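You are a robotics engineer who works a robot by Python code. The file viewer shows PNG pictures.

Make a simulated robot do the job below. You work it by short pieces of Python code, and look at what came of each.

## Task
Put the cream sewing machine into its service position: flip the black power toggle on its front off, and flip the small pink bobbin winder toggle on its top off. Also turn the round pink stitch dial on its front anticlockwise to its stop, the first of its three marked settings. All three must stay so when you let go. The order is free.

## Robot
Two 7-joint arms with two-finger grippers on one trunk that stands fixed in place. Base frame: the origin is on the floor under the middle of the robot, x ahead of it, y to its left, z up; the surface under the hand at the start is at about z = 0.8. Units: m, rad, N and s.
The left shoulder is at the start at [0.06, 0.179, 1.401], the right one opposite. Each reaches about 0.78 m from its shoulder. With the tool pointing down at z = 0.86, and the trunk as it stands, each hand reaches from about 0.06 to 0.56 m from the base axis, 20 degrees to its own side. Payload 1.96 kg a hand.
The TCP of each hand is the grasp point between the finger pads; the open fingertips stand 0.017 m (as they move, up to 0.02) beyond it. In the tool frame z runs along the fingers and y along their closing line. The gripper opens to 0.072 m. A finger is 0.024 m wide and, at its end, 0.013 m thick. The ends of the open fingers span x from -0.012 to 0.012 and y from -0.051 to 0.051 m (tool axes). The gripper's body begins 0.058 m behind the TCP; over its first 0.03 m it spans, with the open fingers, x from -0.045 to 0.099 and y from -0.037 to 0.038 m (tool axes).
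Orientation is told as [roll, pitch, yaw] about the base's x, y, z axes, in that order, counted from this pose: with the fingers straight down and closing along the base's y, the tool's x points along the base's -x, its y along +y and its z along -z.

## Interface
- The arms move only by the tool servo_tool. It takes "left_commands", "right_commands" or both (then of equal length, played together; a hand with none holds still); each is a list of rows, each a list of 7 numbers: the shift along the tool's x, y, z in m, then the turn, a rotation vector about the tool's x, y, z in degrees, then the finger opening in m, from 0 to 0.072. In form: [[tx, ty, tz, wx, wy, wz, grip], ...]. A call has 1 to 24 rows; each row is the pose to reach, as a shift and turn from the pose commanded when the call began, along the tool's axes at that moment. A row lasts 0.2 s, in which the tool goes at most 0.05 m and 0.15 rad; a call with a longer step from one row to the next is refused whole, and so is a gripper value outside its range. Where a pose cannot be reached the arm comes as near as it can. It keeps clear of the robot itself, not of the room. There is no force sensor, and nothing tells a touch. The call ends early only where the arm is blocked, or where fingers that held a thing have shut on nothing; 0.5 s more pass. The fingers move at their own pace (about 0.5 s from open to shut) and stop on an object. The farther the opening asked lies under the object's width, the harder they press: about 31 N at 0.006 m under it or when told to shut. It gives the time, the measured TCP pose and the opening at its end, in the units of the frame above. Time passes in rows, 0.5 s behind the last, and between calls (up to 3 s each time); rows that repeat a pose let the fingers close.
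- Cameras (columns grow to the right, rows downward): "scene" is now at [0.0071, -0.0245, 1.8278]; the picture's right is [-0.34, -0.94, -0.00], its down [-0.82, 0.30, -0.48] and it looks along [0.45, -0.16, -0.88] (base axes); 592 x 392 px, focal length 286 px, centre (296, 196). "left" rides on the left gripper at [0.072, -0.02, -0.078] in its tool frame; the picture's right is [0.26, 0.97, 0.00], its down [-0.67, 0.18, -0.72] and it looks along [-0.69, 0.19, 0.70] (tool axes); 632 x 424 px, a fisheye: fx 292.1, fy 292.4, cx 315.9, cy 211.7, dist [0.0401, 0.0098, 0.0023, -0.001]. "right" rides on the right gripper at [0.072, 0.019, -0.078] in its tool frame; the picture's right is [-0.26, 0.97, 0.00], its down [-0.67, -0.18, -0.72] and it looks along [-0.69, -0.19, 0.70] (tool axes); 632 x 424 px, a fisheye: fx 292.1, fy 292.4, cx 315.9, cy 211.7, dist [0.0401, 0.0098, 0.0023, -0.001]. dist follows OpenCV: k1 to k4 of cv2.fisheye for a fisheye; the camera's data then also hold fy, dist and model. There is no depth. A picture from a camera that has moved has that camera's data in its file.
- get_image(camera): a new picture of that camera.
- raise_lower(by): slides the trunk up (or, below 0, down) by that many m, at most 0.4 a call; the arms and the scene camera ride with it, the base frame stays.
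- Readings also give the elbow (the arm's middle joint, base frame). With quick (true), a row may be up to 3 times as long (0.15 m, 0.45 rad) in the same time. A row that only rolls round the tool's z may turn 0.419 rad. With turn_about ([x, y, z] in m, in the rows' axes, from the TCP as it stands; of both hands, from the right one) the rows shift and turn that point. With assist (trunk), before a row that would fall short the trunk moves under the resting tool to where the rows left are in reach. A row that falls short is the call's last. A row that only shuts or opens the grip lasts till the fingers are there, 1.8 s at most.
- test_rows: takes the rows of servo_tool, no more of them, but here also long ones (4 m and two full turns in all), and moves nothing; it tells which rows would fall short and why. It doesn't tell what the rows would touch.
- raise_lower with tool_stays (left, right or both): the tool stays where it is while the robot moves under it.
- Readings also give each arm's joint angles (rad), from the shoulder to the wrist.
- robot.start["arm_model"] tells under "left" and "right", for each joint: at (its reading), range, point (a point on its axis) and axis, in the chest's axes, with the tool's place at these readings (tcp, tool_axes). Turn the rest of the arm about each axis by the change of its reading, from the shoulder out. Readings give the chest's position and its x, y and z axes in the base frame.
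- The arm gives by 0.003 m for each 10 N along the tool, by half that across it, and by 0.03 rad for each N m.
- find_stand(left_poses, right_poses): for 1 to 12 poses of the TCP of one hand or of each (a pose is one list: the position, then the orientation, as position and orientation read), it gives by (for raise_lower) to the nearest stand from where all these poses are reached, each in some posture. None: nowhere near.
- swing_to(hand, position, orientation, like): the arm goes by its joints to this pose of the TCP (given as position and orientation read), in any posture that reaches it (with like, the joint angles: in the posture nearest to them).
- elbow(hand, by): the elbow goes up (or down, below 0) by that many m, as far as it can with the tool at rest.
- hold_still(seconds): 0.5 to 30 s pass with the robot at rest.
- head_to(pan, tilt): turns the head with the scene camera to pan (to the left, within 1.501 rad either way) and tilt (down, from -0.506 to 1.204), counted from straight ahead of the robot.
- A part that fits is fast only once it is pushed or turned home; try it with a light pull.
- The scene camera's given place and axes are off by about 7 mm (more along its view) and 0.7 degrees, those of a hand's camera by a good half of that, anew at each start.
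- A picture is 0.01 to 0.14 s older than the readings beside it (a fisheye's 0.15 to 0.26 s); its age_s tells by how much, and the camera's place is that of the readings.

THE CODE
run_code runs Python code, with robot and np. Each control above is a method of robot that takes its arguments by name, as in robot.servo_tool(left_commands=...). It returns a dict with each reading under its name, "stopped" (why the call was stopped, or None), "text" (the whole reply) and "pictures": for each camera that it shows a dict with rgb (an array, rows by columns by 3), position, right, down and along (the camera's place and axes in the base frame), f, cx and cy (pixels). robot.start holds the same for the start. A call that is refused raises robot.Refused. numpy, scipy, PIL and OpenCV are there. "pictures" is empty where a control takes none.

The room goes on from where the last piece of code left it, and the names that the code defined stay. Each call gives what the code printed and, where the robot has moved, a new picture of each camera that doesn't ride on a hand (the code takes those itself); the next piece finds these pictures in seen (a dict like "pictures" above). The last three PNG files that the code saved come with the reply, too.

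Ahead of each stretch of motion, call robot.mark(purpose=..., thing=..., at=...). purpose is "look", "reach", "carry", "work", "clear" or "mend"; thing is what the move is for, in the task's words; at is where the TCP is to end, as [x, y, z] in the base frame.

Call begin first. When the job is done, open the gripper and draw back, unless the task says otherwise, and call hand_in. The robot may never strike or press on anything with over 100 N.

Request:
begin()

```text
The code runs in /workdir/runs/start0.
clock: 0.0
left_position: [0.3352, 0.0633, 1.318]
left_orientation: [0.001, 0.002, 0.0]
left_gripper_width: 0.0721
left_joint angles: [-0.354, -0.019, 0.044, 2.255, 0.002, 0.906, 0.398]
left_elbow: [0.0861, 0.1689, 1.6729]
right_position: [0.3913, -0.268, 1.3166]
right_orientation: [0.0, 0.003, 0.0]
right_gripper_width: 0.072
right_joint angles: [0.202, 0.131, -0.065, 2.075, 0.01, 0.934, -0.274]
right_elbow: [0.1264, -0.1946, 1.6639]
trunk travel left (down, up): [-0.946, 0.044]
chest position: [0.0014, -0.0012, 1.4002]
chest axes: [[1.0, 0.0, -0.0011], [0.0, 1.0, 0.0005], [0.0011, -0.0005, 1.0]]
head pan, tilt: [-0.349, 1.068]
at 0 s; pictures: scene
```

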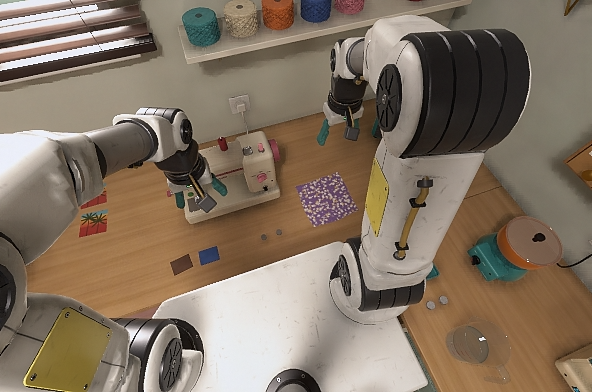

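```python
from PIL import Image
import cv2, json
print({k:v for k,v in robot.start.items() if k not in('pictures','text')})
P={}
for c in ['scene','left','right']:
    r=robot.get_image(camera=c)
    p=r['pictures'][c];P[c]=p
    print(c,{k:v for k,v in p.items() if k!='rgb'})
    im=Image.fromarray(p['rgb'])
    if c=='scene':
        im.crop((150,90,330,250)).resize((1080,960),Image.BICUBIC).save('scene_c.png')
    else: im.resize((1264,848),Image.BICUBIC).save(c+'.png')
```

```text
{'stopped': None, 'clock': 0.0, 'left_position': [0.3352, 0.0633, 1.318], 'left_orientation': [0.001, 0.002, 0.0], 'left_gripper_width': 0.0721, 'left_joint angles': [-0.354, -0.019, 0.044, 2.255, 0.002, 0.906, 0.398], 'left_elbow': [0.0861, 0.1689, 1.6729], 'right_position': [0.3913, -0.268, 1.3166], 'right_orientation': [0.0, 0.003, 0.0], 'right_gripper_width': 0.072, 'right_joint angles': [0.202, 0.131, -0.065, 2.075, 0.01, 0.934, -0.274], 'right_elbow': [0.1264, -0.1946, 1.6639], 'trunk travel left (down, up)': [-0.946, 0.044], 'chest position': [0.0014, -0.0012, 1.4002], 'chest axes': [[1.0, 0.0, -0.0011], [0.0, 1.0, 0.0005], [0.0011, -0.0005, 1.0]], 'head pan, tilt': [-0.349, 1.068], 'arm_model': {'left': {'at': [-0.355, -0.01902, 0.04346, 2.25497, 0.00105, 0.90565, 0.39794], 'range': [[-2.25147, 2.25147], [-0.31416, 2.70526], [-2.56563, 2.56563], [0.03491, 2.56563], [-2.86234, 2.86234], [-2.00713, 0.95993], [-3.00197, 3.00197]], 'point': [[0.0585, 0.1792, -0.0996], [0.0584, 0.1792, 0.0004], [0.0569, 0.1798, 0.0813], [0.0851, 0.1677, 0.2709], [0.1775, 0.1289, 0.2364], [0.3321, 0.0639, 0.1052], [0.3321, 0.0639, 0.0352]], 'axis': [[-0.0011, 0.0005, 1.0], [0.3476, 0.9376, -0.0001], [0.019, -0.0071, -0.9998], [0.3881, 0.9216, 0.0008], [-0.726, 0.3052, 0.6162], [0.3875, 0.9219, 0.0], [-0.0012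, 0.0004, 1.0]], 'slides': [False, False, False, False, False, False, False], 'tcp': [0.3323, 0.0638, -0.0828], 'tool_axes': [[-1.0, 0.0001, -0.0012], [0.0001, 1.0, -0.0004], [0.0012, -0.0004, -1.0]]}, 'right': {'at': [0.20298, 0.13142, -0.06475, 2.07607, 0.01065, 0.93427, -0.27349], 'range': [[-2.25147, 2.25147], [-0.31416, 2.70526], [-2.56563, 2.56563], [0.03491, 2.56563], [-2.86234, 2.86234], [-2.00713, 0.95993], [-3.00197, 3.00197]], 'point': [[0.0585, -0.1779, -0.0995], [0.0584, -0.1779, 0.0005], [0.0687, -0.18, 0.0808], [0.1258, -0.194, 0.2637], [0.2233, -0.2209, 0.2321], [0.3883, -0.2672, 0.1058], [0.3884, -0.2672, 0.0358]], 'axis': [[0.0011, -0.0005, -1.0], [0.2015, 0.9795, -0.0002], [0.1272, -0.0259, 0.9915], [0.264, 0.9645, -0.0087], [0.7751, -0.2175, -0.5932], [0.2701, 0.9628, -0.0001], [0.0013, -0.0004, -1.0]], 'slides': [False, False, False, False, False, False, False], 'tcp': [0.3885, -0.2673, -0.0822], 'tool_axes': [[-1.0, 0.0, -0.0013], [0.0, 1.0, -0.0004], [0.0013, -0.0004, -1.0]]}}}
scene {'position': array([ 0.0071, -0.0245,  1.8278]), 'right': array([-3.417e-01, -9.398e-01, -1.000e-04]), 'down': array([-0.8239,  0.2996, -0.481 ]), 'along': array([ 0.4521, -0.1643, -0.8767]), 'f': 285.5, 'cx': 296.0, 'cy': 196.0, 'age_s': 0.043}
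left {'position': array([0.2639, 0.0442, 1.3951]), 'right': array([-2.602e-01,  9.656e-01,  2.000e-04]), 'down': array([0.6754, 0.1819, 0.7147]), 'along': array([ 0.69  ,  0.1861, -0.6995]), 'f': 292.1, 'cx': 315.9, 'cy': 211.7, 'fy': 292.4, 'dist': array([ 0.0401,  0.0098,  0.0023, -0.001 ]), 'model': 'fisheye', 'age_s': 0.197}
right {'position': array([ 0.3206, -0.2502,  1.3968]), 'right': array([2.609e-01, 9.654e-01, 6.000e-04]), 'down': array([ 0.676 , -0.183 ,  0.7139]), 'along': array([ 0.6891, -0.1858, -0.7004]), 'f': 292.1, 'cx': 315.9, 'cy': 211.7, 'fy': 292.4, 'dist': array([ 0.0401,  0.0098,  0.0023, -0.001 ]), 'model': 'fisheye', 'age_s': 0.234}
at 0 s; pictures: scene_c.png, left.png, right.png
```

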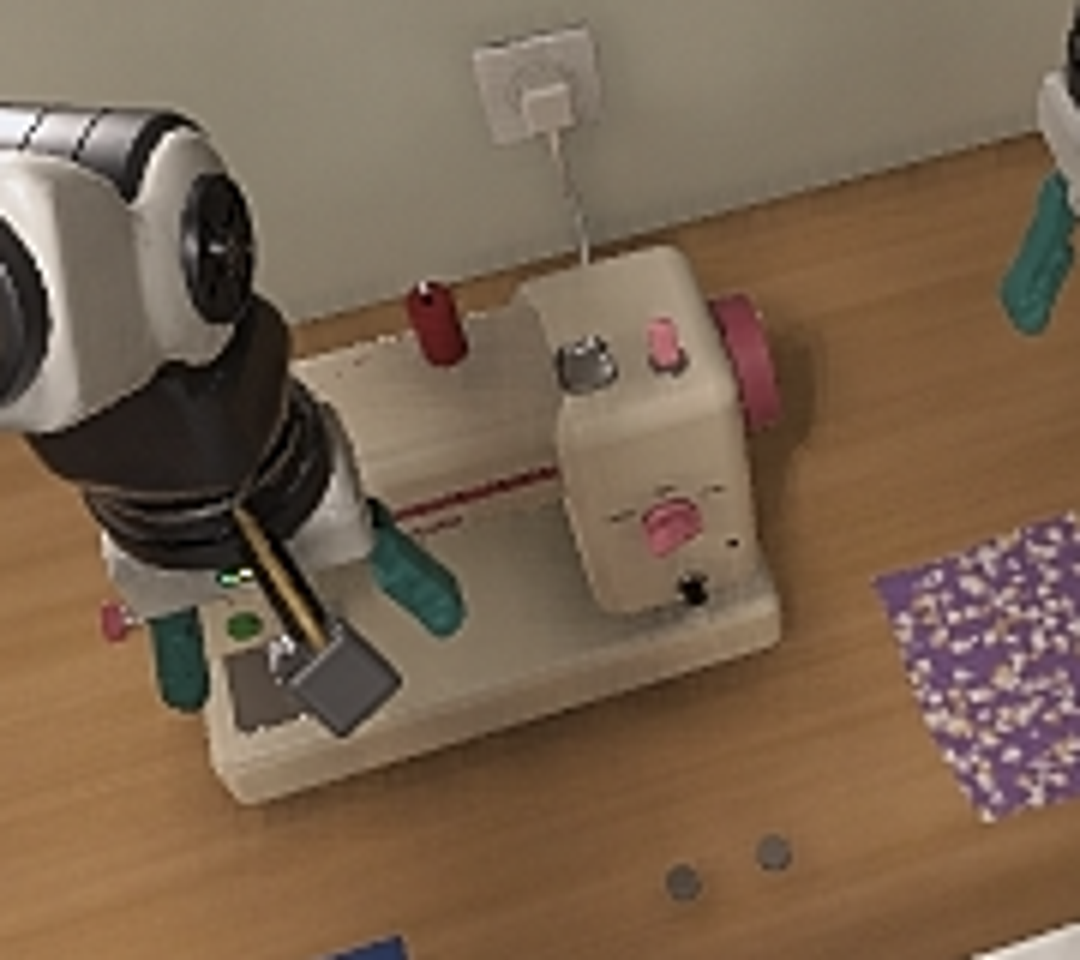

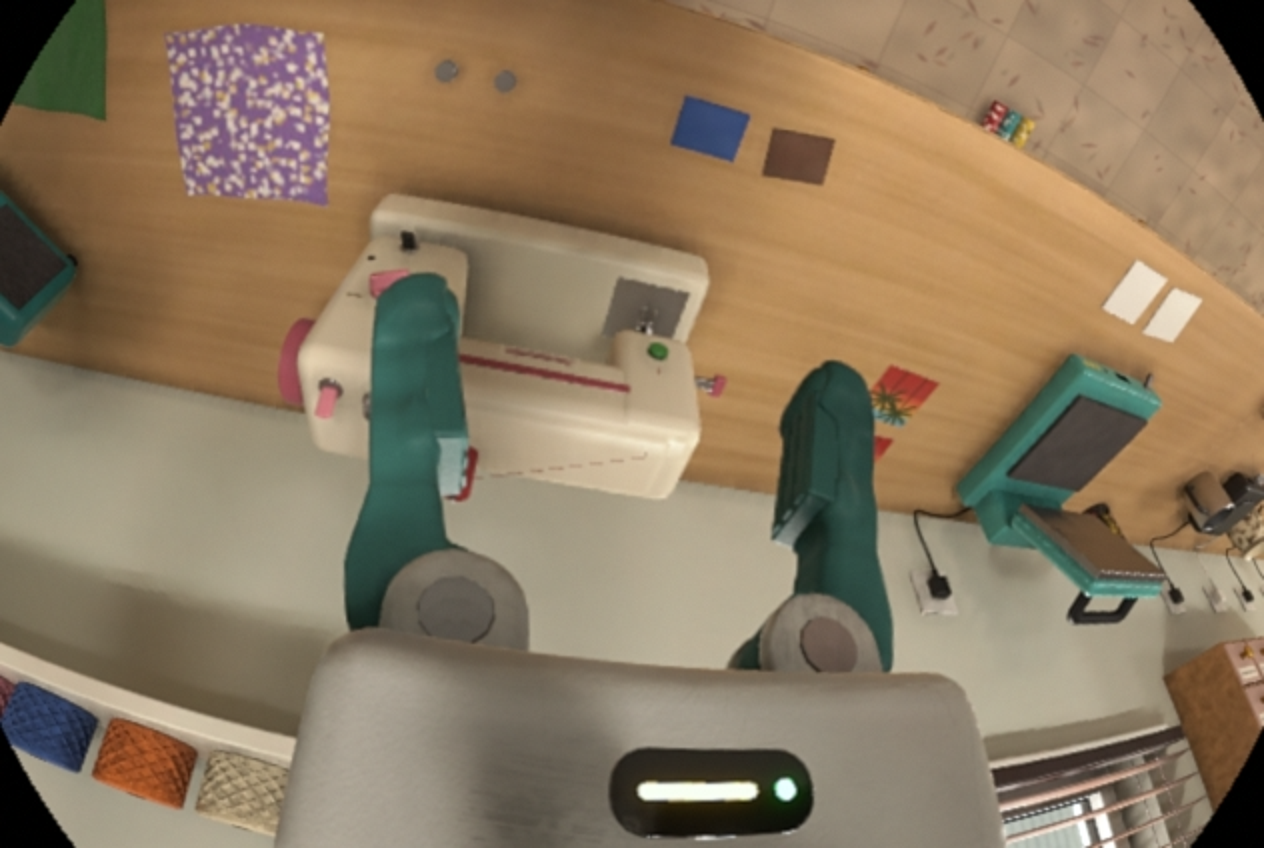

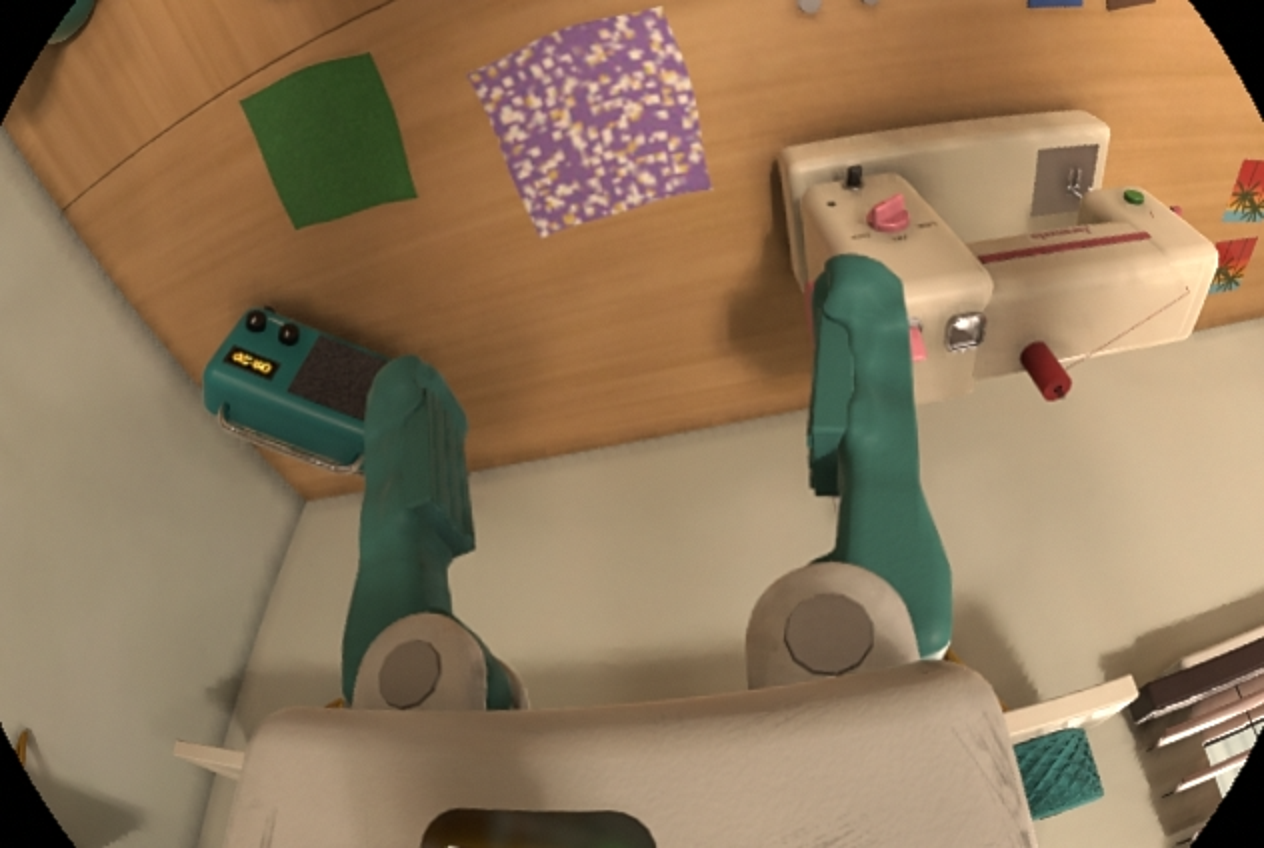

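```python
from scipy.spatial.transform import Rotation as Rot, Slerp
from PIL import ImageDraw
def ray(p,u,v):
    if p.get('model')=='fisheye':
        K=np.array([[p['f'],0,p['cx']],[0,p['fy'],p['cy']],[0,0,1.]])
        xy=cv2.fisheye.undistortPoints(np.array([[[u,v]]],float),K,np.array(p['dist'],float))[0,0]
    else: xy=[(u-p['cx'])/p['f'],(v-p['cy'])/p['f']]
    d=xy[0]*np.array(p['right'])+xy[1]*np.array(p['down'])+np.array(p['along'])
    return np.array(p['position']),d/np.linalg.norm(d)
def proj(p,X):
    d=np.array(X)-p['position'];c=np.array([d@p['right'],d@p['down'],d@p['along']])
    if p.get('model')=='fisheye':
        r=np.hypot(c[0],c[1]);th=np.arctan2(r,c[2]);k=p['dist']
        td=th*(1+k[0]*th**2+k[1]*th**4+k[2]*th**6+k[3]*th**8)
        return np.array([p['cx']+p['f']*td*c[0]/r,p['cy']+p['fy']*td*c[1]/r])
    return np.array([p['cx']+p['f']*c[0]/c[2],p['cy']+p['f']*c[1]/c[2]])
def tri(obs):
    A=np.zeros((3,3));b=np.zeros(3)
    for p,u,v in obs:
        o,d=ray(p,u,v);M=np.eye(3)-np.outer(d,d);A+=M;b+=M@o
    X=np.linalg.solve(A,b)
    return X.round(4),[(proj(p,X)-[u,v]).round(1) for p,u,v in obs]
def onplane(p,u,v,p0,n):
    o,d=ray(p,u,v);n=np.array(n);return o+d*((np.array(p0)-o)@n)/(d@n)
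def crop(p,box,s,name,rot=False,grid=10):
    im=Image.fromarray(p['rgb']).crop(box);im=im.resize((im.width*s,im.height*s),Image.LANCZOS)
    if rot: im=im.rotate(180)
    if grid:
        d=ImageDraw.Draw(im)
        for x in range(-(-box[0]//grid)*grid,box[2],grid):
            X=(x-box[0]+.5)*s
            if rot:X=im.width-X
            d.line([(X,0),(X,8)],fill='yellow');d.text((X+2,8),str(x),fill='yellow')
        for y in range(-(-box[1]//grid)*grid,box[3],grid):
            Y=(y-box[1]+.5)*s
            if rot:Y=im.height-Y
            d.line([(0,Y),(8,Y)],fill='yellow');d.text((10,Y-4),str(y),fill='yellow')
    im.save(name);return im
crop(P['scene'],(230,125,290,205),14,'a.png')
crop(P['left'],(135,90,245,220),9,'b.png')
crop(P['right'],(385,60,505,190),9,'c.png')
```

```text
at 0 s; pictures: a.png, b.png, c.png
```

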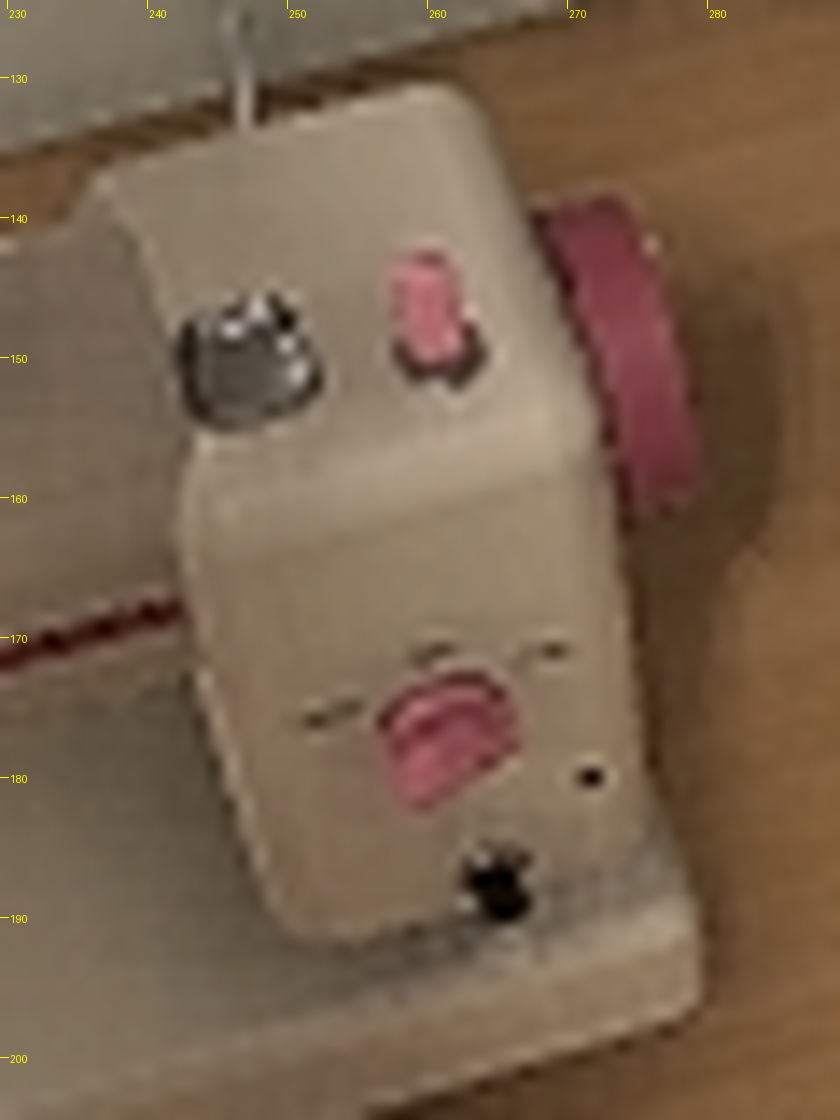

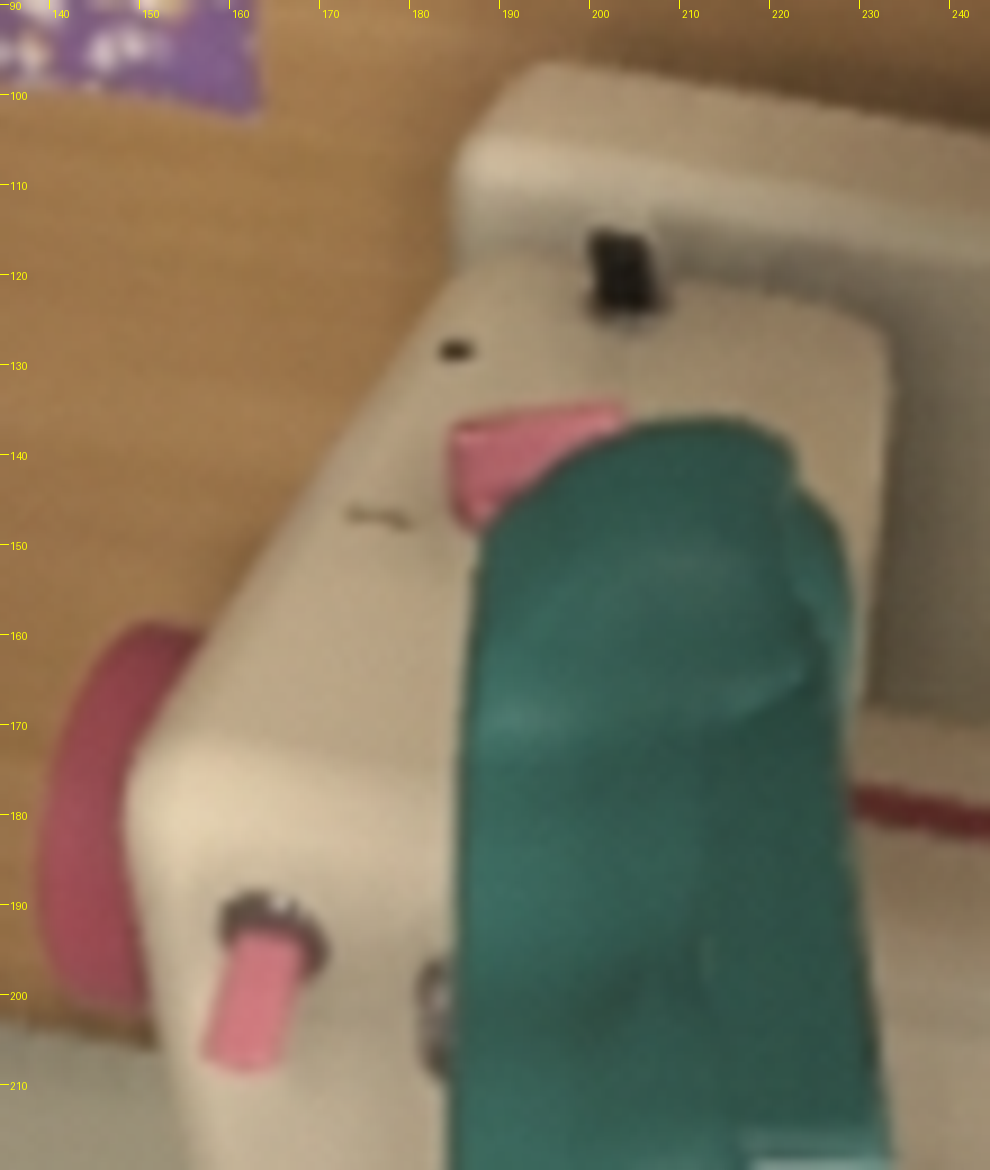

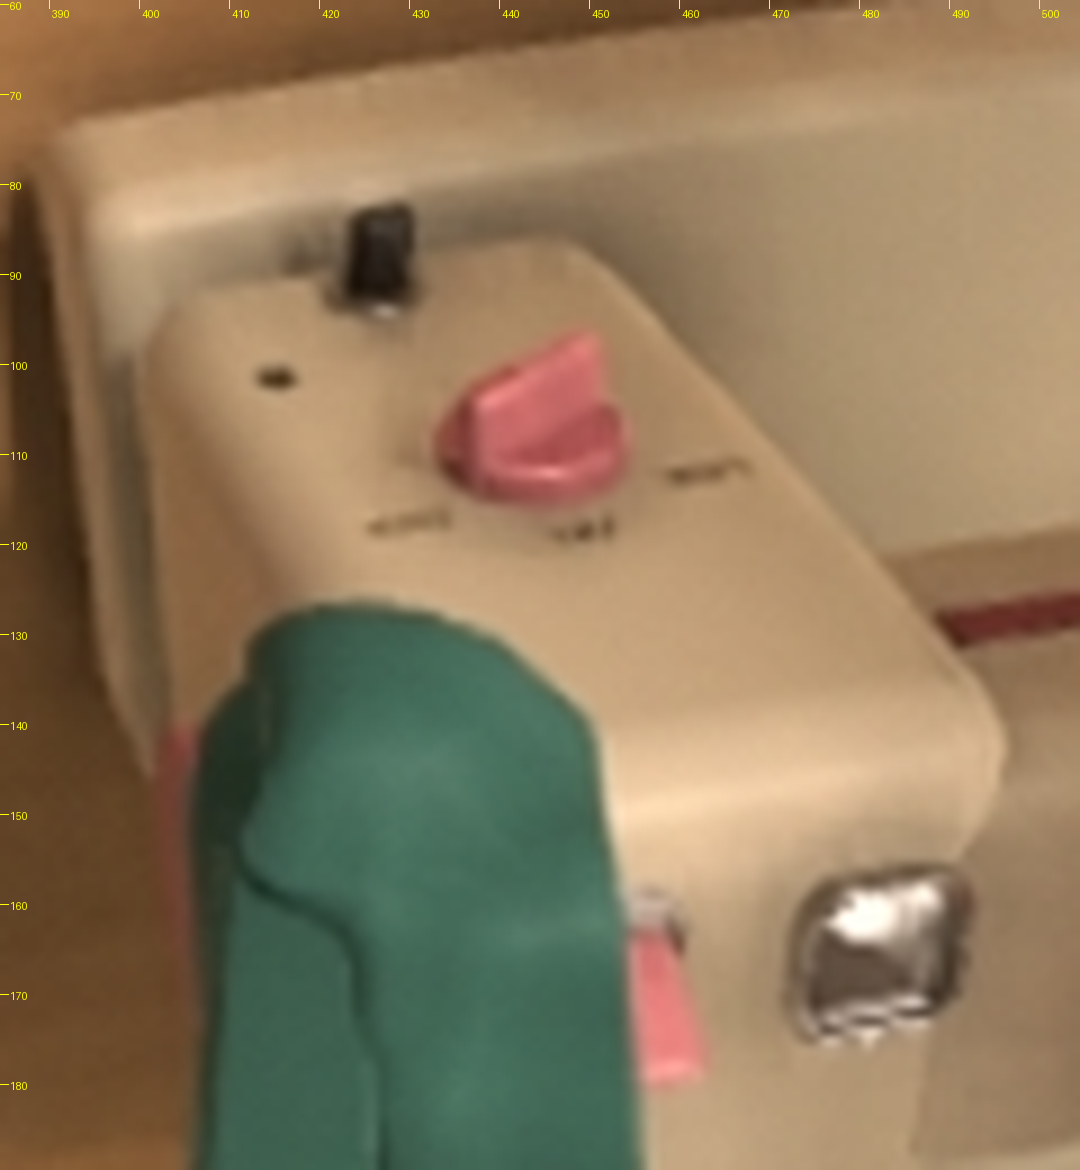

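```python
S,L,R=P['scene'],P['left'],P['right']
print('lamp',tri([(S,271.6,179.9),(L,185,128.4),(R,415.2,101.4)]),tri([(L,185,128.4),(R,415.2,101.4)]))
print('pw tip',tri([(S,265.5,189),(L,203,116),(R,427,83)]),tri([(L,203,116),(R,427,83)]))
print('pw base',tri([(S,264.8,186.3),(L,204.2,123.2),(R,426,92)]),tri([(L,204.2,123.2),(R,426,92)]))
print('dial bar corner R',tri([(L,185.5,137.5),(R,437.5,104.5)]))
print('dial bar corner L',tri([(L,203.5,134.5),(R,450,96.5)]))
print('label3',tri([(S,268.5,171),(L,176.5,147),(R,430,117.5)]),tri([(L,176.5,147),(R,430,117.5)]))
print('bob tip',tri([(S,259.8,143.3),(L,161.3,207.3),(R,458.5,178.8)]),tri([(L,161.3,207.3),(R,458.5,178.8)]))
print('bob base',tri([(S,260.8,149.5),(L,164.7,193.5),(R,455,163)]),tri([(L,164.7,193.5),(R,455,163)]))
print('green',tri([(S,190.2,194),(L,328.6,175.5),(R,566.7,98.2)]),tri([(L,328.6,175.5),(R,566.7,98.2)]))
print('coin',tri([(S,278.4,231.7),(L,223,35),(R,404.6,1.5)]))
print('cloth corner',tri([(L,163.5,102.7),(R,355.3,94.3)]))
print('spool top',tri([(S,220.5,138),(R,529.5,195)]))
print('bobbin',tri([(S,247,150),(R,482,166)]))
for uv in [(194,96.5),(352,129.5)]: print(onplane(L,*uv,[0,0,.8],[0,0,1]))
for uv in [(392,73),(545,55)]: print(onplane(R,*uv,[0,0,.8],[0,0,1]))
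for uv in [(340,3),(500,65),(600,138)]: print('edge',onplane(L,*uv,[0,0,.8],[0,0,1]))
for uv in [(20,174),(150,205),(380,246)]: print('wall',onplane(L,*uv,[0,0,.8],[0,0,1]))
```

```text
lamp (array([ 0.57  , -0.1318,  0.9217]), [array([-0.1,  0. ]), array([-0.1, -2.6]), array([1. , 2.5])]) (array([ 0.5701, -0.1317,  0.9216]), [array([-0.1, -2.6]), array([1.1, 2.5])])
pw tip (array([ 0.5479, -0.1014,  0.9039]), [array([0.4, 0.5]), array([-0. , -2.1]), array([1.5, 3.3])]) (array([ 0.547 , -0.1018,  0.903 ]), [array([-0.1, -2.8]), array([1.1, 2.7])])
pw base (array([ 0.5694, -0.1021,  0.8925]), [array([-0.1,  0.1]), array([-0.2, -2.5]), array([0.9, 2.5])]) (array([ 0.5695, -0.1018,  0.8922]), [array([-0.1, -2.6]), array([1. , 2.4])])
dial bar corner R (array([ 0.5515, -0.1094,  0.9794]), [array([-0. , -2.3]), array([0.9, 2.2])])
dial bar corner L (array([ 0.5492, -0.0815,  0.9637]), [array([-0. , -2.4]), array([0.9, 2.4])])
label3 (array([ 0.57  , -0.1249,  0.9852]), [array([-0.2, -0. ]), array([-0.2, -2.6]), array([0.8, 2.4])]) (array([ 0.5702, -0.1247,  0.985 ]), [array([-0. , -2.5]), array([1. , 2.4])])
bob tip (array([ 0.6125, -0.116 ,  1.092 ]), [array([-0.7,  0. ]), array([-0.9, -2.1]), array([0.1, 1.7])]) (array([ 0.6136, -0.1148,  1.0913]), [array([ 0. , -1.8]), array([0.7, 1.8])])
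bob base (array([ 0.5996, -0.115 ,  1.0735]), [array([-0.3,  0.4]), array([-0.5, -2. ]), array([0.5, 2.6])]) (array([ 0.5993, -0.1142,  1.0731]), [array([ 0. , -2.2]), array([0.8, 2.2])])
green (array([0.5714, 0.1511, 0.9823]), [array([0.2, 0.3]), array([ 0.2, -1.7]), array([0.8, 2.3])]) (array([0.5705, 0.1506, 0.9825]), [array([ 0.1, -2.1]), array([0.7, 1.9])])
coin (array([ 0.4115, -0.101 ,  0.8067]), [array([ 0.3, -0.4]), array([ 0.6, -2.8]), array([1.1, 2.3])])
cloth corner (array([ 0.5886, -0.2315,  0.7998]), [array([-0.2, -2.5]), array([1.1, 2.4])])
spool top (array([ 0.6478, -0.0026,  1.1197]), [array([0.1, 1.1]), array([-0.1,  2.2])])
bobbin (array([ 0.6089, -0.0724,  1.0772]), [array([0.1, 0.6]), array([0.1, 1.3])])
[ 0.56730786 -0.15549783  0.8       ]
[0.56709765 0.21248987 0.8       ]
[ 0.55058745 -0.1474425   0.8       ]
[0.55262786 0.22817716 0.8       ]
edge [0.30800586 0.10228385 0.8       ]
edge [0.29964513 0.47413424 0.8       ]
edge [0.31868324 0.95145684 0.8       ]
wall [ 0.93895546 -0.85526782  0.8       ]
wall [ 0.95722188 -0.30771749  0.8       ]
wall [0.95442974 0.45476411 0.8       ]
at 0 s; pictures: none, as the robot has not moved
```

```python
print('shelf corner',tri([(S,185,62),(R,566,339)]))
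print('yarn',tri([(S,279,14),(L,72,381)]))
R0=np.diag([-1.,1,-1])
def Rof(rpy): return Rot.from_euler('xyz',rpy).as_matrix()@R0
def rpyof(Rm): return Rot.from_matrix(Rm@R0.T).as_euler('xyz')
def Rtool(pitch,roll=0,yaw=0):
    # pitch deg forward from straight down; roll deg about tool z
    return Rot.from_euler('z',yaw,degrees=True).as_matrix()@Rot.from_euler('y',-pitch,degrees=True).as_matrix()@R0@Rot.from_euler('z',roll,degrees=True).as_matrix()
cmd={'p':np.array(robot.start['right_position']),'R':Rof(robot.start['right_orientation']),'g':0.072}
def rows_of(poses):
    out=[]
    for p,Rm,g in poses:
        t=cmd['R'].T@(np.array(p)-cmd['p']);w=Rot.from_matrix(cmd['R'].T@Rm).as_rotvec(degrees=True)
        out.append([float(x) for x in (*t,*w,g)])
    return out
poses=[([0.625,-0.115,1.16],Rtool(15),0),([0.63,-0.115,1.10],Rtool(15),0),([0.60,-0.115,1.10],Rtool(15),0),([0.52,-0.11,1.12],Rtool(40,20),0.03),
([0.50,-0.095,0.971],Rtool(90,60),0.03),([0.543,-0.095,0.971],Rtool(90,60),0.03),([0.543,-0.095,0.971],Rtool(90,0),0.03),([0.543,-0.095,0.971],Rtool(90,-60),0.03),([0.50,-0.095,0.971],Rtool(90,-60),0.03),([0.53,-0.1,0.93],Rtool(70,0),0.0),([0.53,-0.1,0.90],Rtool(70,0),0.0)]
print(robot.test_rows(right_commands=rows_of(poses))['text'])
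print(robot.find_stand(right_poses=[[*map(float,p),*map(float,rpyof(Rm))] for p,Rm,g in poses])['text'])
```

```text
shelf corner (array([0.7809, 0.0245, 1.308 ]), [array([-0.1,  0.5]), array([-0.4,  0.9])])
yarn (array([ 0.8463, -0.2692,  1.3529]), [array([-2.4, -1.2]), array([-3. , -2.7])])
every row is in reach
solution.py:74: UserWarning: Gimbal lock detected. Setting third angle to zero since it is not possible to uniquely determine all angles.
by: -0.1
at 0 s; pictures: scene
```

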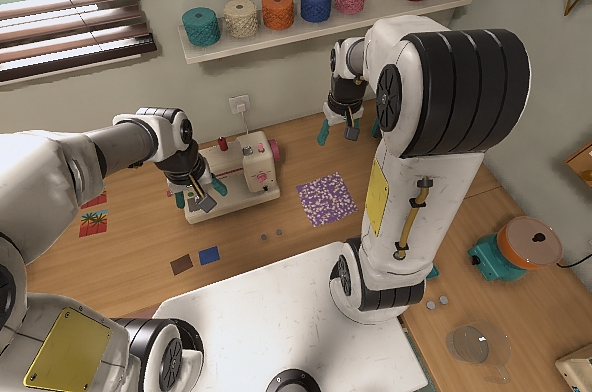

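```python
import warnings; warnings.filterwarnings('ignore')
from scipy.interpolate import PchipInterpolator
def ease(n,a=0.25):
    t=np.linspace(0,1,1001);v=np.minimum(1,np.minimum(t,1-t)/a);s=np.cumsum(v);s/=s[-1]
    return np.interp(np.arange(1,n+1)/n,t,s)
def path(wps,n=None,v=0.04,w=0.13,a=0.25):
    W=[(cmd['p'],cmd['R'],cmd['g'])]+[(np.array(p,float),Rm,g) for p,Rm,g in wps]
    d=[max(np.linalg.norm(W[i+1][0]-W[i][0])/v,Rot.from_matrix(W[i][1].T@W[i+1][1]).magnitude()/w,1e-3) for i in range(len(W)-1)]
    s=np.r_[0,np.cumsum(d)]
    if n is None:n=int(np.ceil(s[-1]/(1-a)))
    s/=s[-1];u=np.clip(ease(n,a),0,1)
    pp=PchipInterpolator(s,np.array([x[0] for x in W]))(u)
    rr=Slerp(s,Rot.from_matrix([x[1] for x in W]))(u).as_matrix()
    gg=np.interp(u,s,[x[2] for x in W])
    return list(zip(pp,rr,gg))
last={}
def go(poses):
    global last
    r=robot.servo_tool(right_commands=rows_of(poses));last=r
    if r['stopped'] is None:
        cmd.update(p=np.array(poses[-1][0],float),R=poses[-1][1],g=poses[-1][2])
    else: print('STOPPED',r['text'])
    e=Rot.from_matrix(Rof(r['right_orientation'])@cmd['R'].T).as_rotvec(degrees=True)
    print('t',r['clock'],'pos',r['right_position'],'err mm',((np.array(r['right_position'])-cmd['p'])*1e3).round(1),'rot err',e.round(2),'grip',r['right_gripper_width'],'q',r['right_joint angles'],'chest',r['chest position'])
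    return r
def shot(c='right'):
    r=robot.get_image(camera=c);return r['pictures'][c]
tgt=[0.62,-0.115,1.145]
ps=path([(tgt,Rtool(15),0.0)])
ps=[(p,Rm,g if g>0.02 else 0.0) for p,Rm,g in ps]
print(len(ps),robot.test_rows(right_commands=rows_of(ps))['text'])
robot.mark(purpose='reach',thing='pink bobbin winder toggle',at=tgt)
go(ps)
R1=shot();L1=shot('left')
Image.fromarray(R1['rgb']).resize((1264,848),Image.BICUBIC).rotate(180).save('a.png')
print(proj(R1,[0.6,-0.115,1.073]),proj(R1,[0.613,-0.115,1.092]))
```

```text
11 every row is in reach
t 3.2 pos [0.6192, -0.1136, 1.1454] err mm [-0.8  1.4  0.4] rot err [ 0.11 -0.18 -0.2 ] grip 0.0 q [-0.147, 1.04, -0.03, 1.239, -0.019, 0.595, 0.154] chest [0.0033, 0.0004, 1.4007]
[294.07943563  50.83050219] [303.33053466  93.49132911]
at 3 s; pictures: scene, a.png
```

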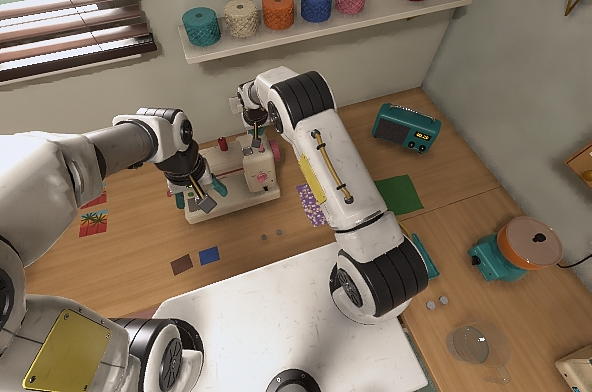

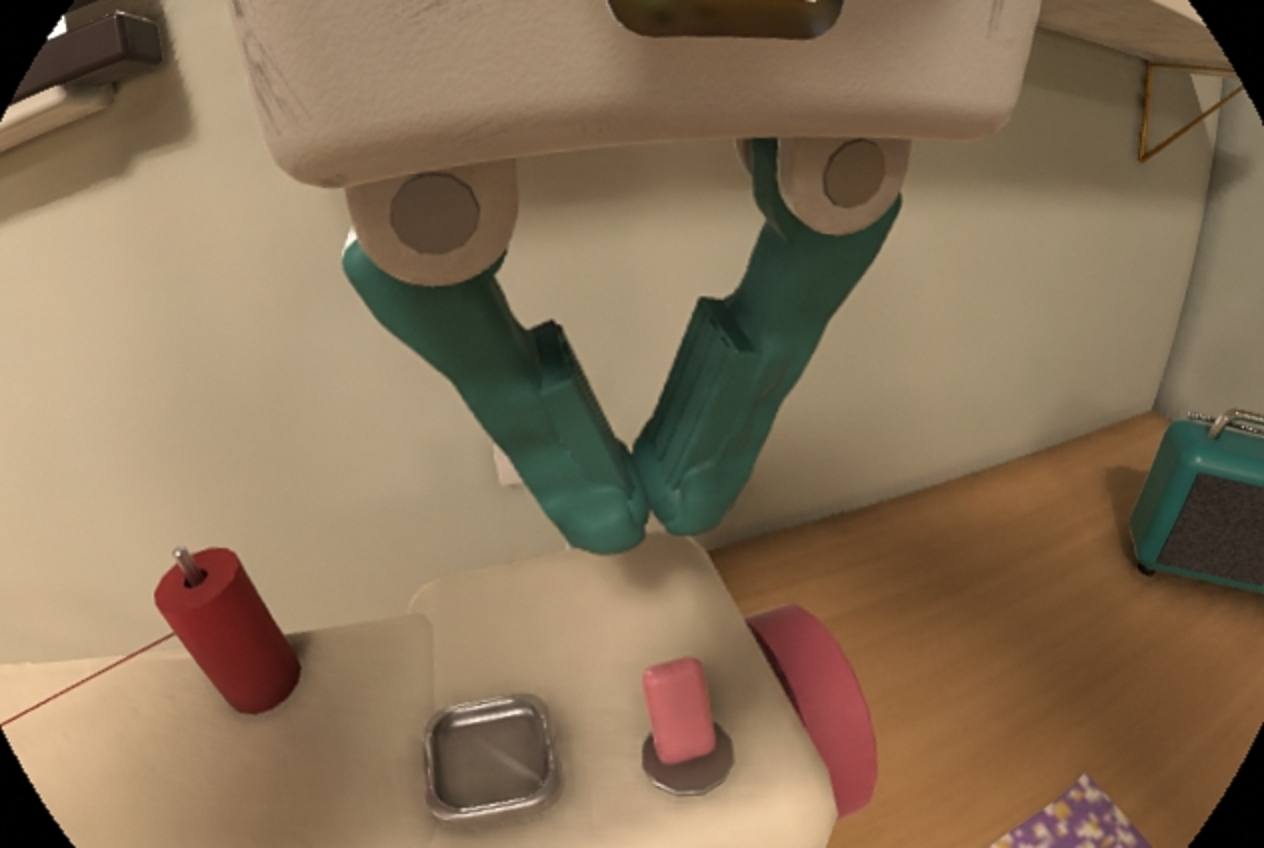

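```python
crop(R1,(245,10,385,200),6,'a.png',rot=True)
Image.fromarray(L1['rgb']).resize((1264,848),Image.BICUBIC).rotate(180).save('b.png')
crop(L1,(130,175,210,275),10,'c.png',rot=True)
```

```text
at 3 s; pictures: a.png, b.png, c.png
```

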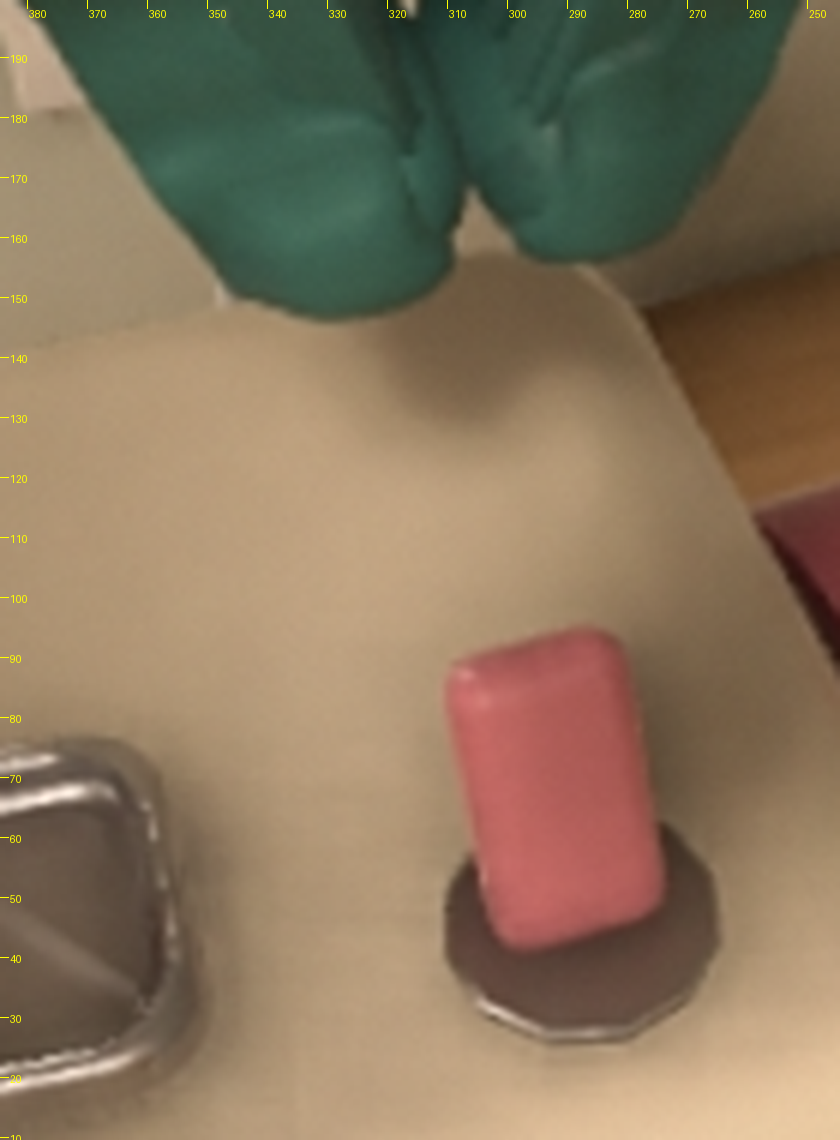

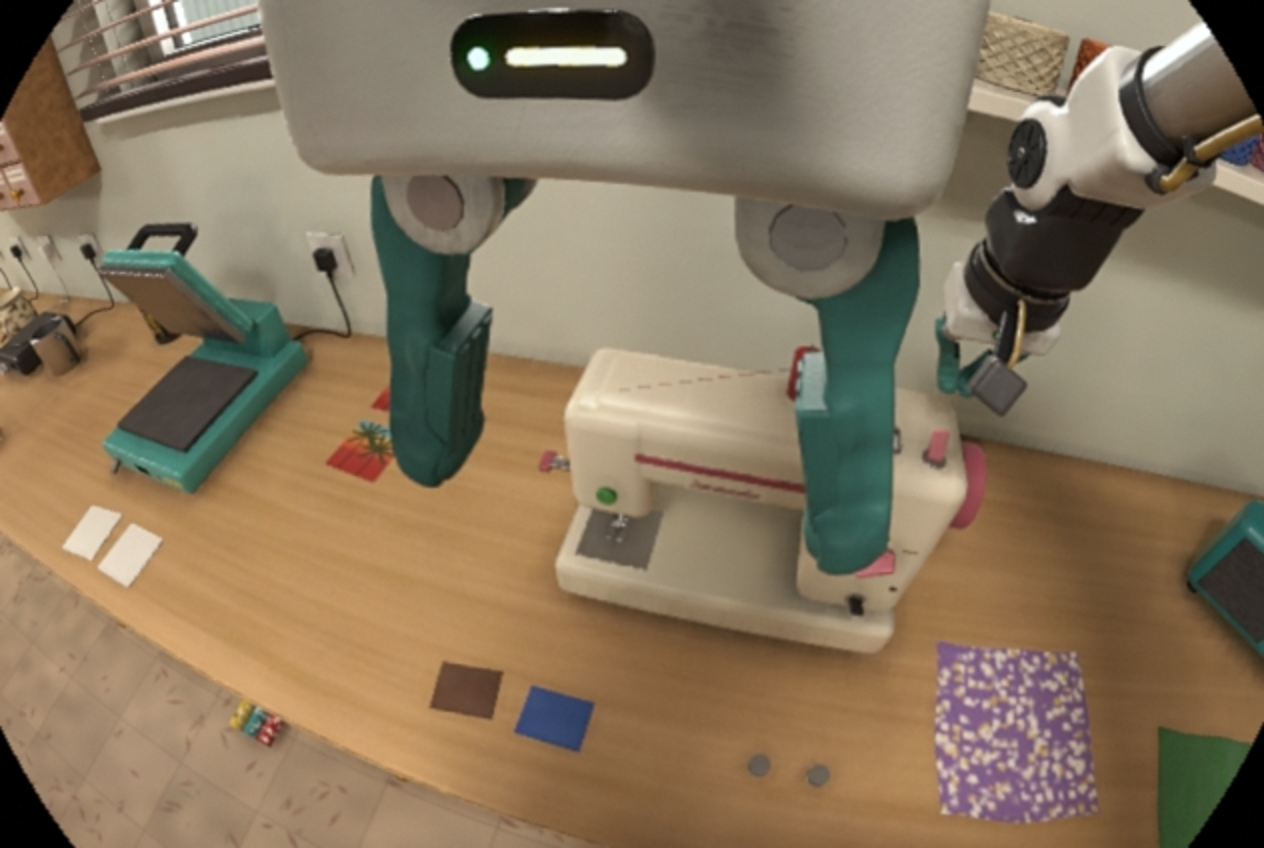

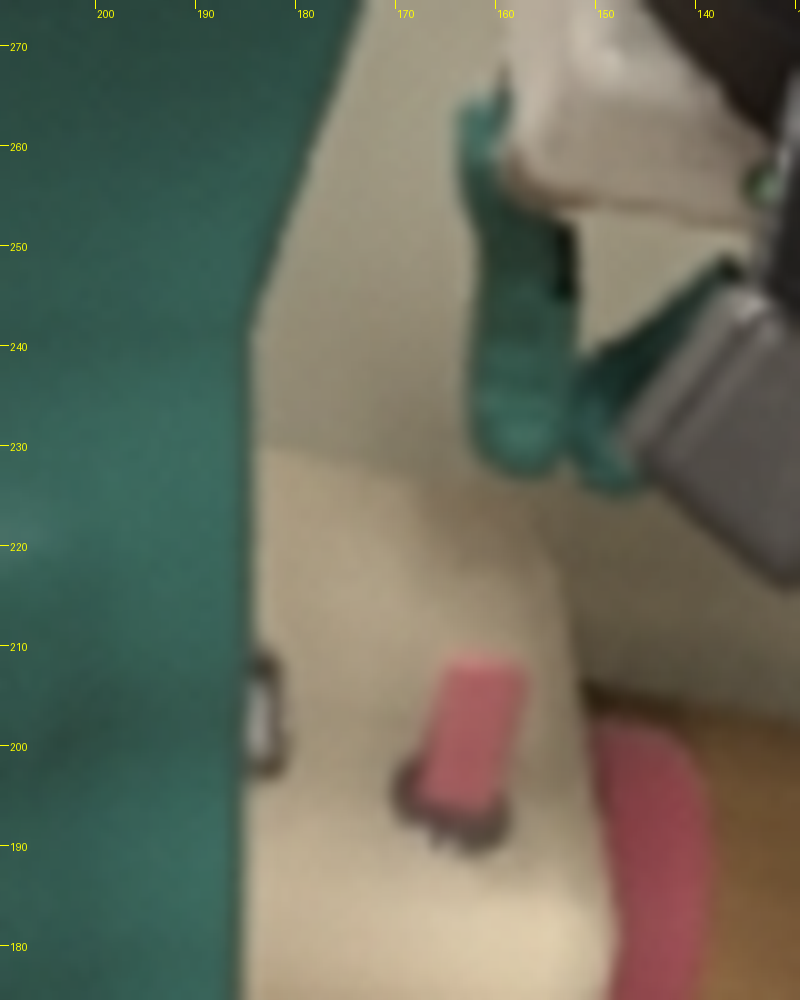

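```python
from scipy.optimize import least_squares
for p,n in((S,'scene'),(L,'left'),(L1,'left'),(R,'right'),(R1,'right')):p['cam']=n
def corr(p,x):
    A=np.array([p['right'],p['down'],p['along']]).T
    q=dict(p);q['position']=np.array(p['position'])+A@x[:3]
    B=A@Rot.from_rotvec(x[3:]).as_matrix();q['right'],q['down'],q['along']=B.T;return q
OBS={
'lamp':[(S,271.6,179.9),(L,185,128.4),(R,415.2,101.4)],
'pwtip':[(S,265.5,189),(L,203,116),(R,427,83)],
'pwbase':[(S,264.8,186.3),(L,204.2,123.2),(R,426,92)],
'barR':[(L,185.5,137.5),(R,437.5,104.5)],
'barL':[(L,203.5,134.5),(R,450,96.5)],
'label3':[(S,268.5,171),(L,176.5,147),(R,430,117.5)],
'bobtip':[(S,259.8,143.3),(L,161.3,207.3),(L1,161,207.7),(R,458.5,178.8),(R1,295,89)],
'bobbase':[(S,260.8,149.5),(L,164.7,193.8),(L1,164.5,194.2),(R,454.5,163),(R1,287.5,46.5)],
'green':[(S,190.2,194),(L,328.6,175.5),(R,566.7,98.2)],
'coin':[(S,278.4,231.7),(L,223,35),(R,404.6,1.5)],
'cloth':[(L,163.5,102.7),(R,355.3,94.3),(R1,631.5-1085/2,423.5-774/2),(S,150+874/6-.5,90+578/6-.5)],
'pin':[(S,220.3,137.3),(R,529.5,196.5),(R1,631.5-181/2,423.5-552/2)],
'tray':[(S,247,150.3),(R,482,165.5),(R1,631.5-491/2,423.5-754/2)],
}
cams=['scene','left','right']
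def BA(verbose=True):
    names=list(OBS);X0=np.concatenate([tri(OBS[k])[0] for k in names])
    sig=np.r_[[.007]*3,[.012]*3,[.003]*3,[.006]*3,[.003]*3,[.006]*3]
    def res(x):
        r=[x[:18]/sig]
        for i,k in enumerate(names):
            X=x[18+3*i:21+3*i]
            for p,u,v in OBS[k]:
                j=cams.index(p['cam']);dist=np.linalg.norm(X-p['position'])
                r.append((proj(corr(p,x[6*j:6*j+6]),X)-[u,v])/np.hypot(0.6,0.0006*292/dist))
        return np.concatenate(r)
    s=least_squares(res,np.r_[np.zeros(18),X0],x_scale=0.001,loss='soft_l1')
    sd=np.sqrt(np.diag(np.linalg.inv(s.jac.T@s.jac)))
    C={c:s.x[6*j:6*j+6] for j,c in enumerate(cams)};X={k:s.x[18+3*i:21+3*i] for i,k in enumerate(names)}
    if verbose:
        print('cost',s.cost)
        for j,c in enumerate(cams):print(c,(C[c]*1e3).round(1),(sd[6*j:6*j+6]*1e3).round(1))
        for i,k in enumerate(names):print(k,X[k].round(4),(sd[18+3*i:21+3*i]*1e3).round(1),[tuple((proj(corr(p,C[p['cam']]),X[k])-[u,v]).round(1).tolist()) for p,u,v in OBS[k]])
    return C,X
C,X=BA()
Rm=Rof(last['right_orientation']);tp=np.array(last['right_position'])
R1c=corr(R1,C['right']);L1c=corr(L1,C['left'])
for t in [(0,0,0),(0,0,.018),(.01,0,.005),(0.006,0,0.016)]:
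    print(t,proj(R1,tp+Rm@t).round(1),proj(R1c,tp+Rm@t).round(1),proj(L1c,tp+Rm@t).round(1))
f=tri([(R1c,329,147),(L1c,157,227)]);print(f,Rm.T@(f[0]-tp))
f=tri([(R1c,288,156),(L1c,148,225)]);print(f,Rm.T@(f[0]-tp))
```

```text
cost 189.27950835408265
scene [ -2.7   0.4   9.2   4.    1.1 -12.4] [6.4 6.  7.6 6.4 6.7 8.8]
left [-0.5  0.1 -3.3  3.9 -3.6 -1.3] [2.7 2.5 3.7 5.8 6.1 5.4]
right [ 2.   0.7 -0.7 -2.1 10.7  9.9] [3.  2.6 2.6 4.8 3.3 6.5]
lamp [ 0.5603 -0.1288  0.9412] [4.  3.4 5.6] [(-0.1, 0.1), (-0.0, -0.3), (0.1, 0.3)]
pwtip [ 0.5385 -0.0996  0.9233] [4.1 3.5 5.9] [(0.4, 0.7), (0.0, -0.1), (0.2, 0.5)]
pwbase [ 0.5595 -0.0998  0.9134] [4.2 3.5 6.1] [(-0.2, 0.1), (-0.1, -0.2), (0.0, 0.2)]
barR [ 0.5431 -0.1075  0.9957] [3.6 3.3 4.7] [(0.0, 0.1), (-0.0, -0.1)]
barL [ 0.5409 -0.0803  0.9807] [3.7 3.3 5. ] [(0.0, 0.0), (-0.0, -0.0)]
label3 [ 0.5612 -0.1223  1.0012] [3.7 3.3 4.7] [(-0.0, 0.0), (-0.0, -0.2), (0.1, 0.2)]
bobtip [ 0.6045 -0.1128  1.1023] [3.3 3.1 3.6] [(-0.5, 0.1), (0.5, 0.1), (-0.5, -0.5), (0.1, -0.6), (-0.3, 1.5)]
bobbase [ 0.593  -0.1123  1.0834] [3.2 3.1 3.7] [(-0.1, 0.4), (0.9, 0.1), (-0.2, -0.5), (0.3, 0.6), (-0.7, 0.1)]
green [0.5614 0.1453 0.9994] [4.7 4.1 5.8] [(0.3, -0.5), (0.3, 0.7), (-0.2, -0.9)]
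coin [ 0.4068 -0.0991  0.8336] [3.7 3.7 7.8] [(-0.4, -0.6), (0.1, -0.1), (-0.2, -0.2)]
cloth [ 0.5087 -0.2304  0.9768] [3.2 3.7 3.7] [(-39.2, 1.9), (-0.1, -0.0), (0.6, -86.3), (7.8, -7.5)]
pin [ 0.6422 -0.0014  1.1309] [4.1 3.7 3.4] [(0.0, 0.4), (0.2, 0.0), (-0.2, 0.1)]
tray [ 0.603  -0.0692  1.0871] [3.9 3.1 4.9] [(-0.2, -0.0), (0.1, -0.0), (-0.2, 0.0)]
(0, 0, 0) [318.  194.2] [309.5 192. ] [151.4 234.3]
(0, 0, 0.018) [317.8 165.4] [309.6 163.5] [155.8 227.6]
(0.01, 0, 0.005) [310.9 165.5] [302.  163.4] [152.3 227. ]
(0.006, 0, 0.016) [314.  156.8] [305.5 155. ] [155.2 225.1]
(array([ 0.5973, -0.101 ,  1.1459]), [array([0.8, 1.3]), array([-0. , -0.3])]) [ 0.02105304  0.01252474 -0.00620648]
(array([ 0.5916, -0.1125,  1.1503]), [array([0.6, 0.6]), array([-0. , -0.2])]) [ 0.02535723  0.00101351 -0.01195674]
at 3 s; pictures: none, as the robot has not moved
```

```python
OBS['cloth']=[(L,163.5,102.7),(R,355.3,94.3),(S,150+874/6-.5,90+578/6-.5)]
OBS['cloth2']=[(L,188/2-.5,196/2-.5),(R,542/2-.5,238/2-.5),(R1,631.5-1085/2,423.5-774/2)]
C,X=BA()
R1c=corr(R1,C['right']);L1c=corr(L1,C['left'])
for t in [(0,0,0),(0,0,.018),(.01,0,.005),(0.006,0,0.016)]:
    print(t,proj(R1,tp+Rm@t).round(1),proj(R1c,tp+Rm@t).round(1),proj(L1c,tp+Rm@t).round(1))
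f=tri([(R1c,329,147),(L1c,157,227)]);print(f,Rm.T@(f[0]-tp))
f=tri([(R1c,288,156),(L1c,148,225)]);print(f,Rm.T@(f[0]-tp))
```

```text
cost 9.30331516550828
scene [-1.3  1.5  7.4  2.8  0.1 -8.6] [5.8 6.  6.9 6.2 6.  7.6]
left [-1.2 -0.7 -3.2  2.9 -0.3  6.3] [2.7 2.4 3.6 5.3 4.5 5.9]
right [ 1.7 -0.1 -0.  -6.8  7.1  1. ] [2.7 2.5 2.5 4.3 3.3 4.4]
lamp [ 0.5654 -0.1302  0.9298] [3.8 3.2 5.1] [(0.0, 0.0), (-0.0, -0.1), (0.0, 0.1)]
pwtip [ 0.5434 -0.1006  0.911 ] [3.9 3.2 5.4] [(0.5, 0.7), (0.0, -0.1), (0.2, 0.4)]
pwbase [ 0.5651 -0.1008  0.9007] [3.9 3.3 5.5] [(-0.1, 0.1), (-0.1, -0.1), (-0.0, 0.1)]
barR [ 0.547  -0.1085  0.9868] [3.6 3.1 4.5] [(0.0, 0.3), (-0.1, -0.2)]
barL [ 0.5449 -0.0809  0.9711] [3.6 3.1 4.7] [(0.0, 0.1), (-0.0, -0.0)]
label3 [ 0.5652 -0.1235  0.9926] [3.6 3.1 4.5] [(0.0, -0.1), (0.0, 0.0), (-0.0, -0.1)]
bobtip [ 0.607  -0.1143  1.0978] [3.4 2.9 3.6] [(-0.4, -0.1), (0.1, 0.4), (-0.9, -0.1), (-0.3, -0.7), (0.5, 0.1)]
bobbase [ 0.5954 -0.1139  1.0785] [3.2 2.9 3.7] [(0.1, 0.2), (0.4, 0.3), (-0.6, -0.3), (-0.2, 0.5), (0.3, -0.4)]
green [0.5662 0.1484 0.9898] [4.3 3.8 5.6] [(0.1, -0.3), (0.2, -0.3), (0.1, 0.1)]
coin [ 0.4101 -0.1001  0.8147] [3.7 3.5 6.3] [(-0.1, -0.2), (0.1, -0.0), (-0.1, -0.1)]
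cloth [ 0.584  -0.2281  0.8089] [4.5 3.8 6.9] [(0.1, -0.0), (-0.1, -0.2), (-0.2, -0.6)]
pin [ 0.6426 -0.0022  1.1288] [4.1 3.6 3.4] [(0.2, 0.4), (0.7, 0.6), (-0.4, -0.3)]
tray [ 0.6059 -0.0699  1.0819] [4.  2.9 5. ] [(-0.2, -0.1), (0.0, 0.0), (-0.1, -0.1)]
cloth2 [ 0.5914 -0.4209  0.811 ] [3.8 4.2 5.1] [(0.3, -0.2), (0.1, -0.3), (-0.1, 0.5)]
(0, 0, 0) [318.  194.2] [311.5 192.5] [151.  235.8]
(0, 0, 0.018) [317.8 165.4] [311.7 163.7] [155.3 229.1]
(0.01, 0, 0.005) [310.9 165.5] [304.2 163.8] [151.8 228.5]
(0.006, 0, 0.016) [314.  156.8] [307.7 155.1] [154.7 226.6]
(array([ 0.6013, -0.1025,  1.1409]), [array([-0.3, -0.6]), array([0. , 0.2])]) [ 0.01849646  0.011029   -0.00033479]
(array([ 0.6002, -0.1164,  1.1415]), [array([-0.8, -0.8]), array([0.1, 0.2])]) [ 0.01934725 -0.00287355 -0.00121519]
at 3 s; pictures: none, as the robot has not moved
```

```python
tgt=[0.633,-0.115,1.103]
robot.mark(purpose='reach',thing='pink bobbin winder toggle',at=tgt)
go(path([([0.631,-0.115,1.125],Rtool(15),0.0),(tgt,Rtool(15),0.0)],n=4))
R2=shot();L2=shot('left');R2['cam']='right';L2['cam']='left'
crop(R2,(235,50,395,220),6,'a.png',rot=True)
crop(L2,(130,175,210,275),10,'c.png',rot=True)
print(proj(corr(R2,C['right']),X['bobtip']),proj(corr(R2,C['right']),X['bobbase']))
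```

```text
t 4.4 pos [0.6314, -0.1152, 1.1053] err mm [-1.6 -0.2  2.3] rot err [ 0.11 -0.18 -0.2 ] grip 0.0 q [-0.136, 1.201, -0.026, 1.084, -0.017, 0.593, 0.147] chest [0.0033, 0.0004, 1.4007]
[292.73411483 139.14309116] [282.03468554  75.74601763]
at 4 s; pictures: scene, a.png, c.png
```

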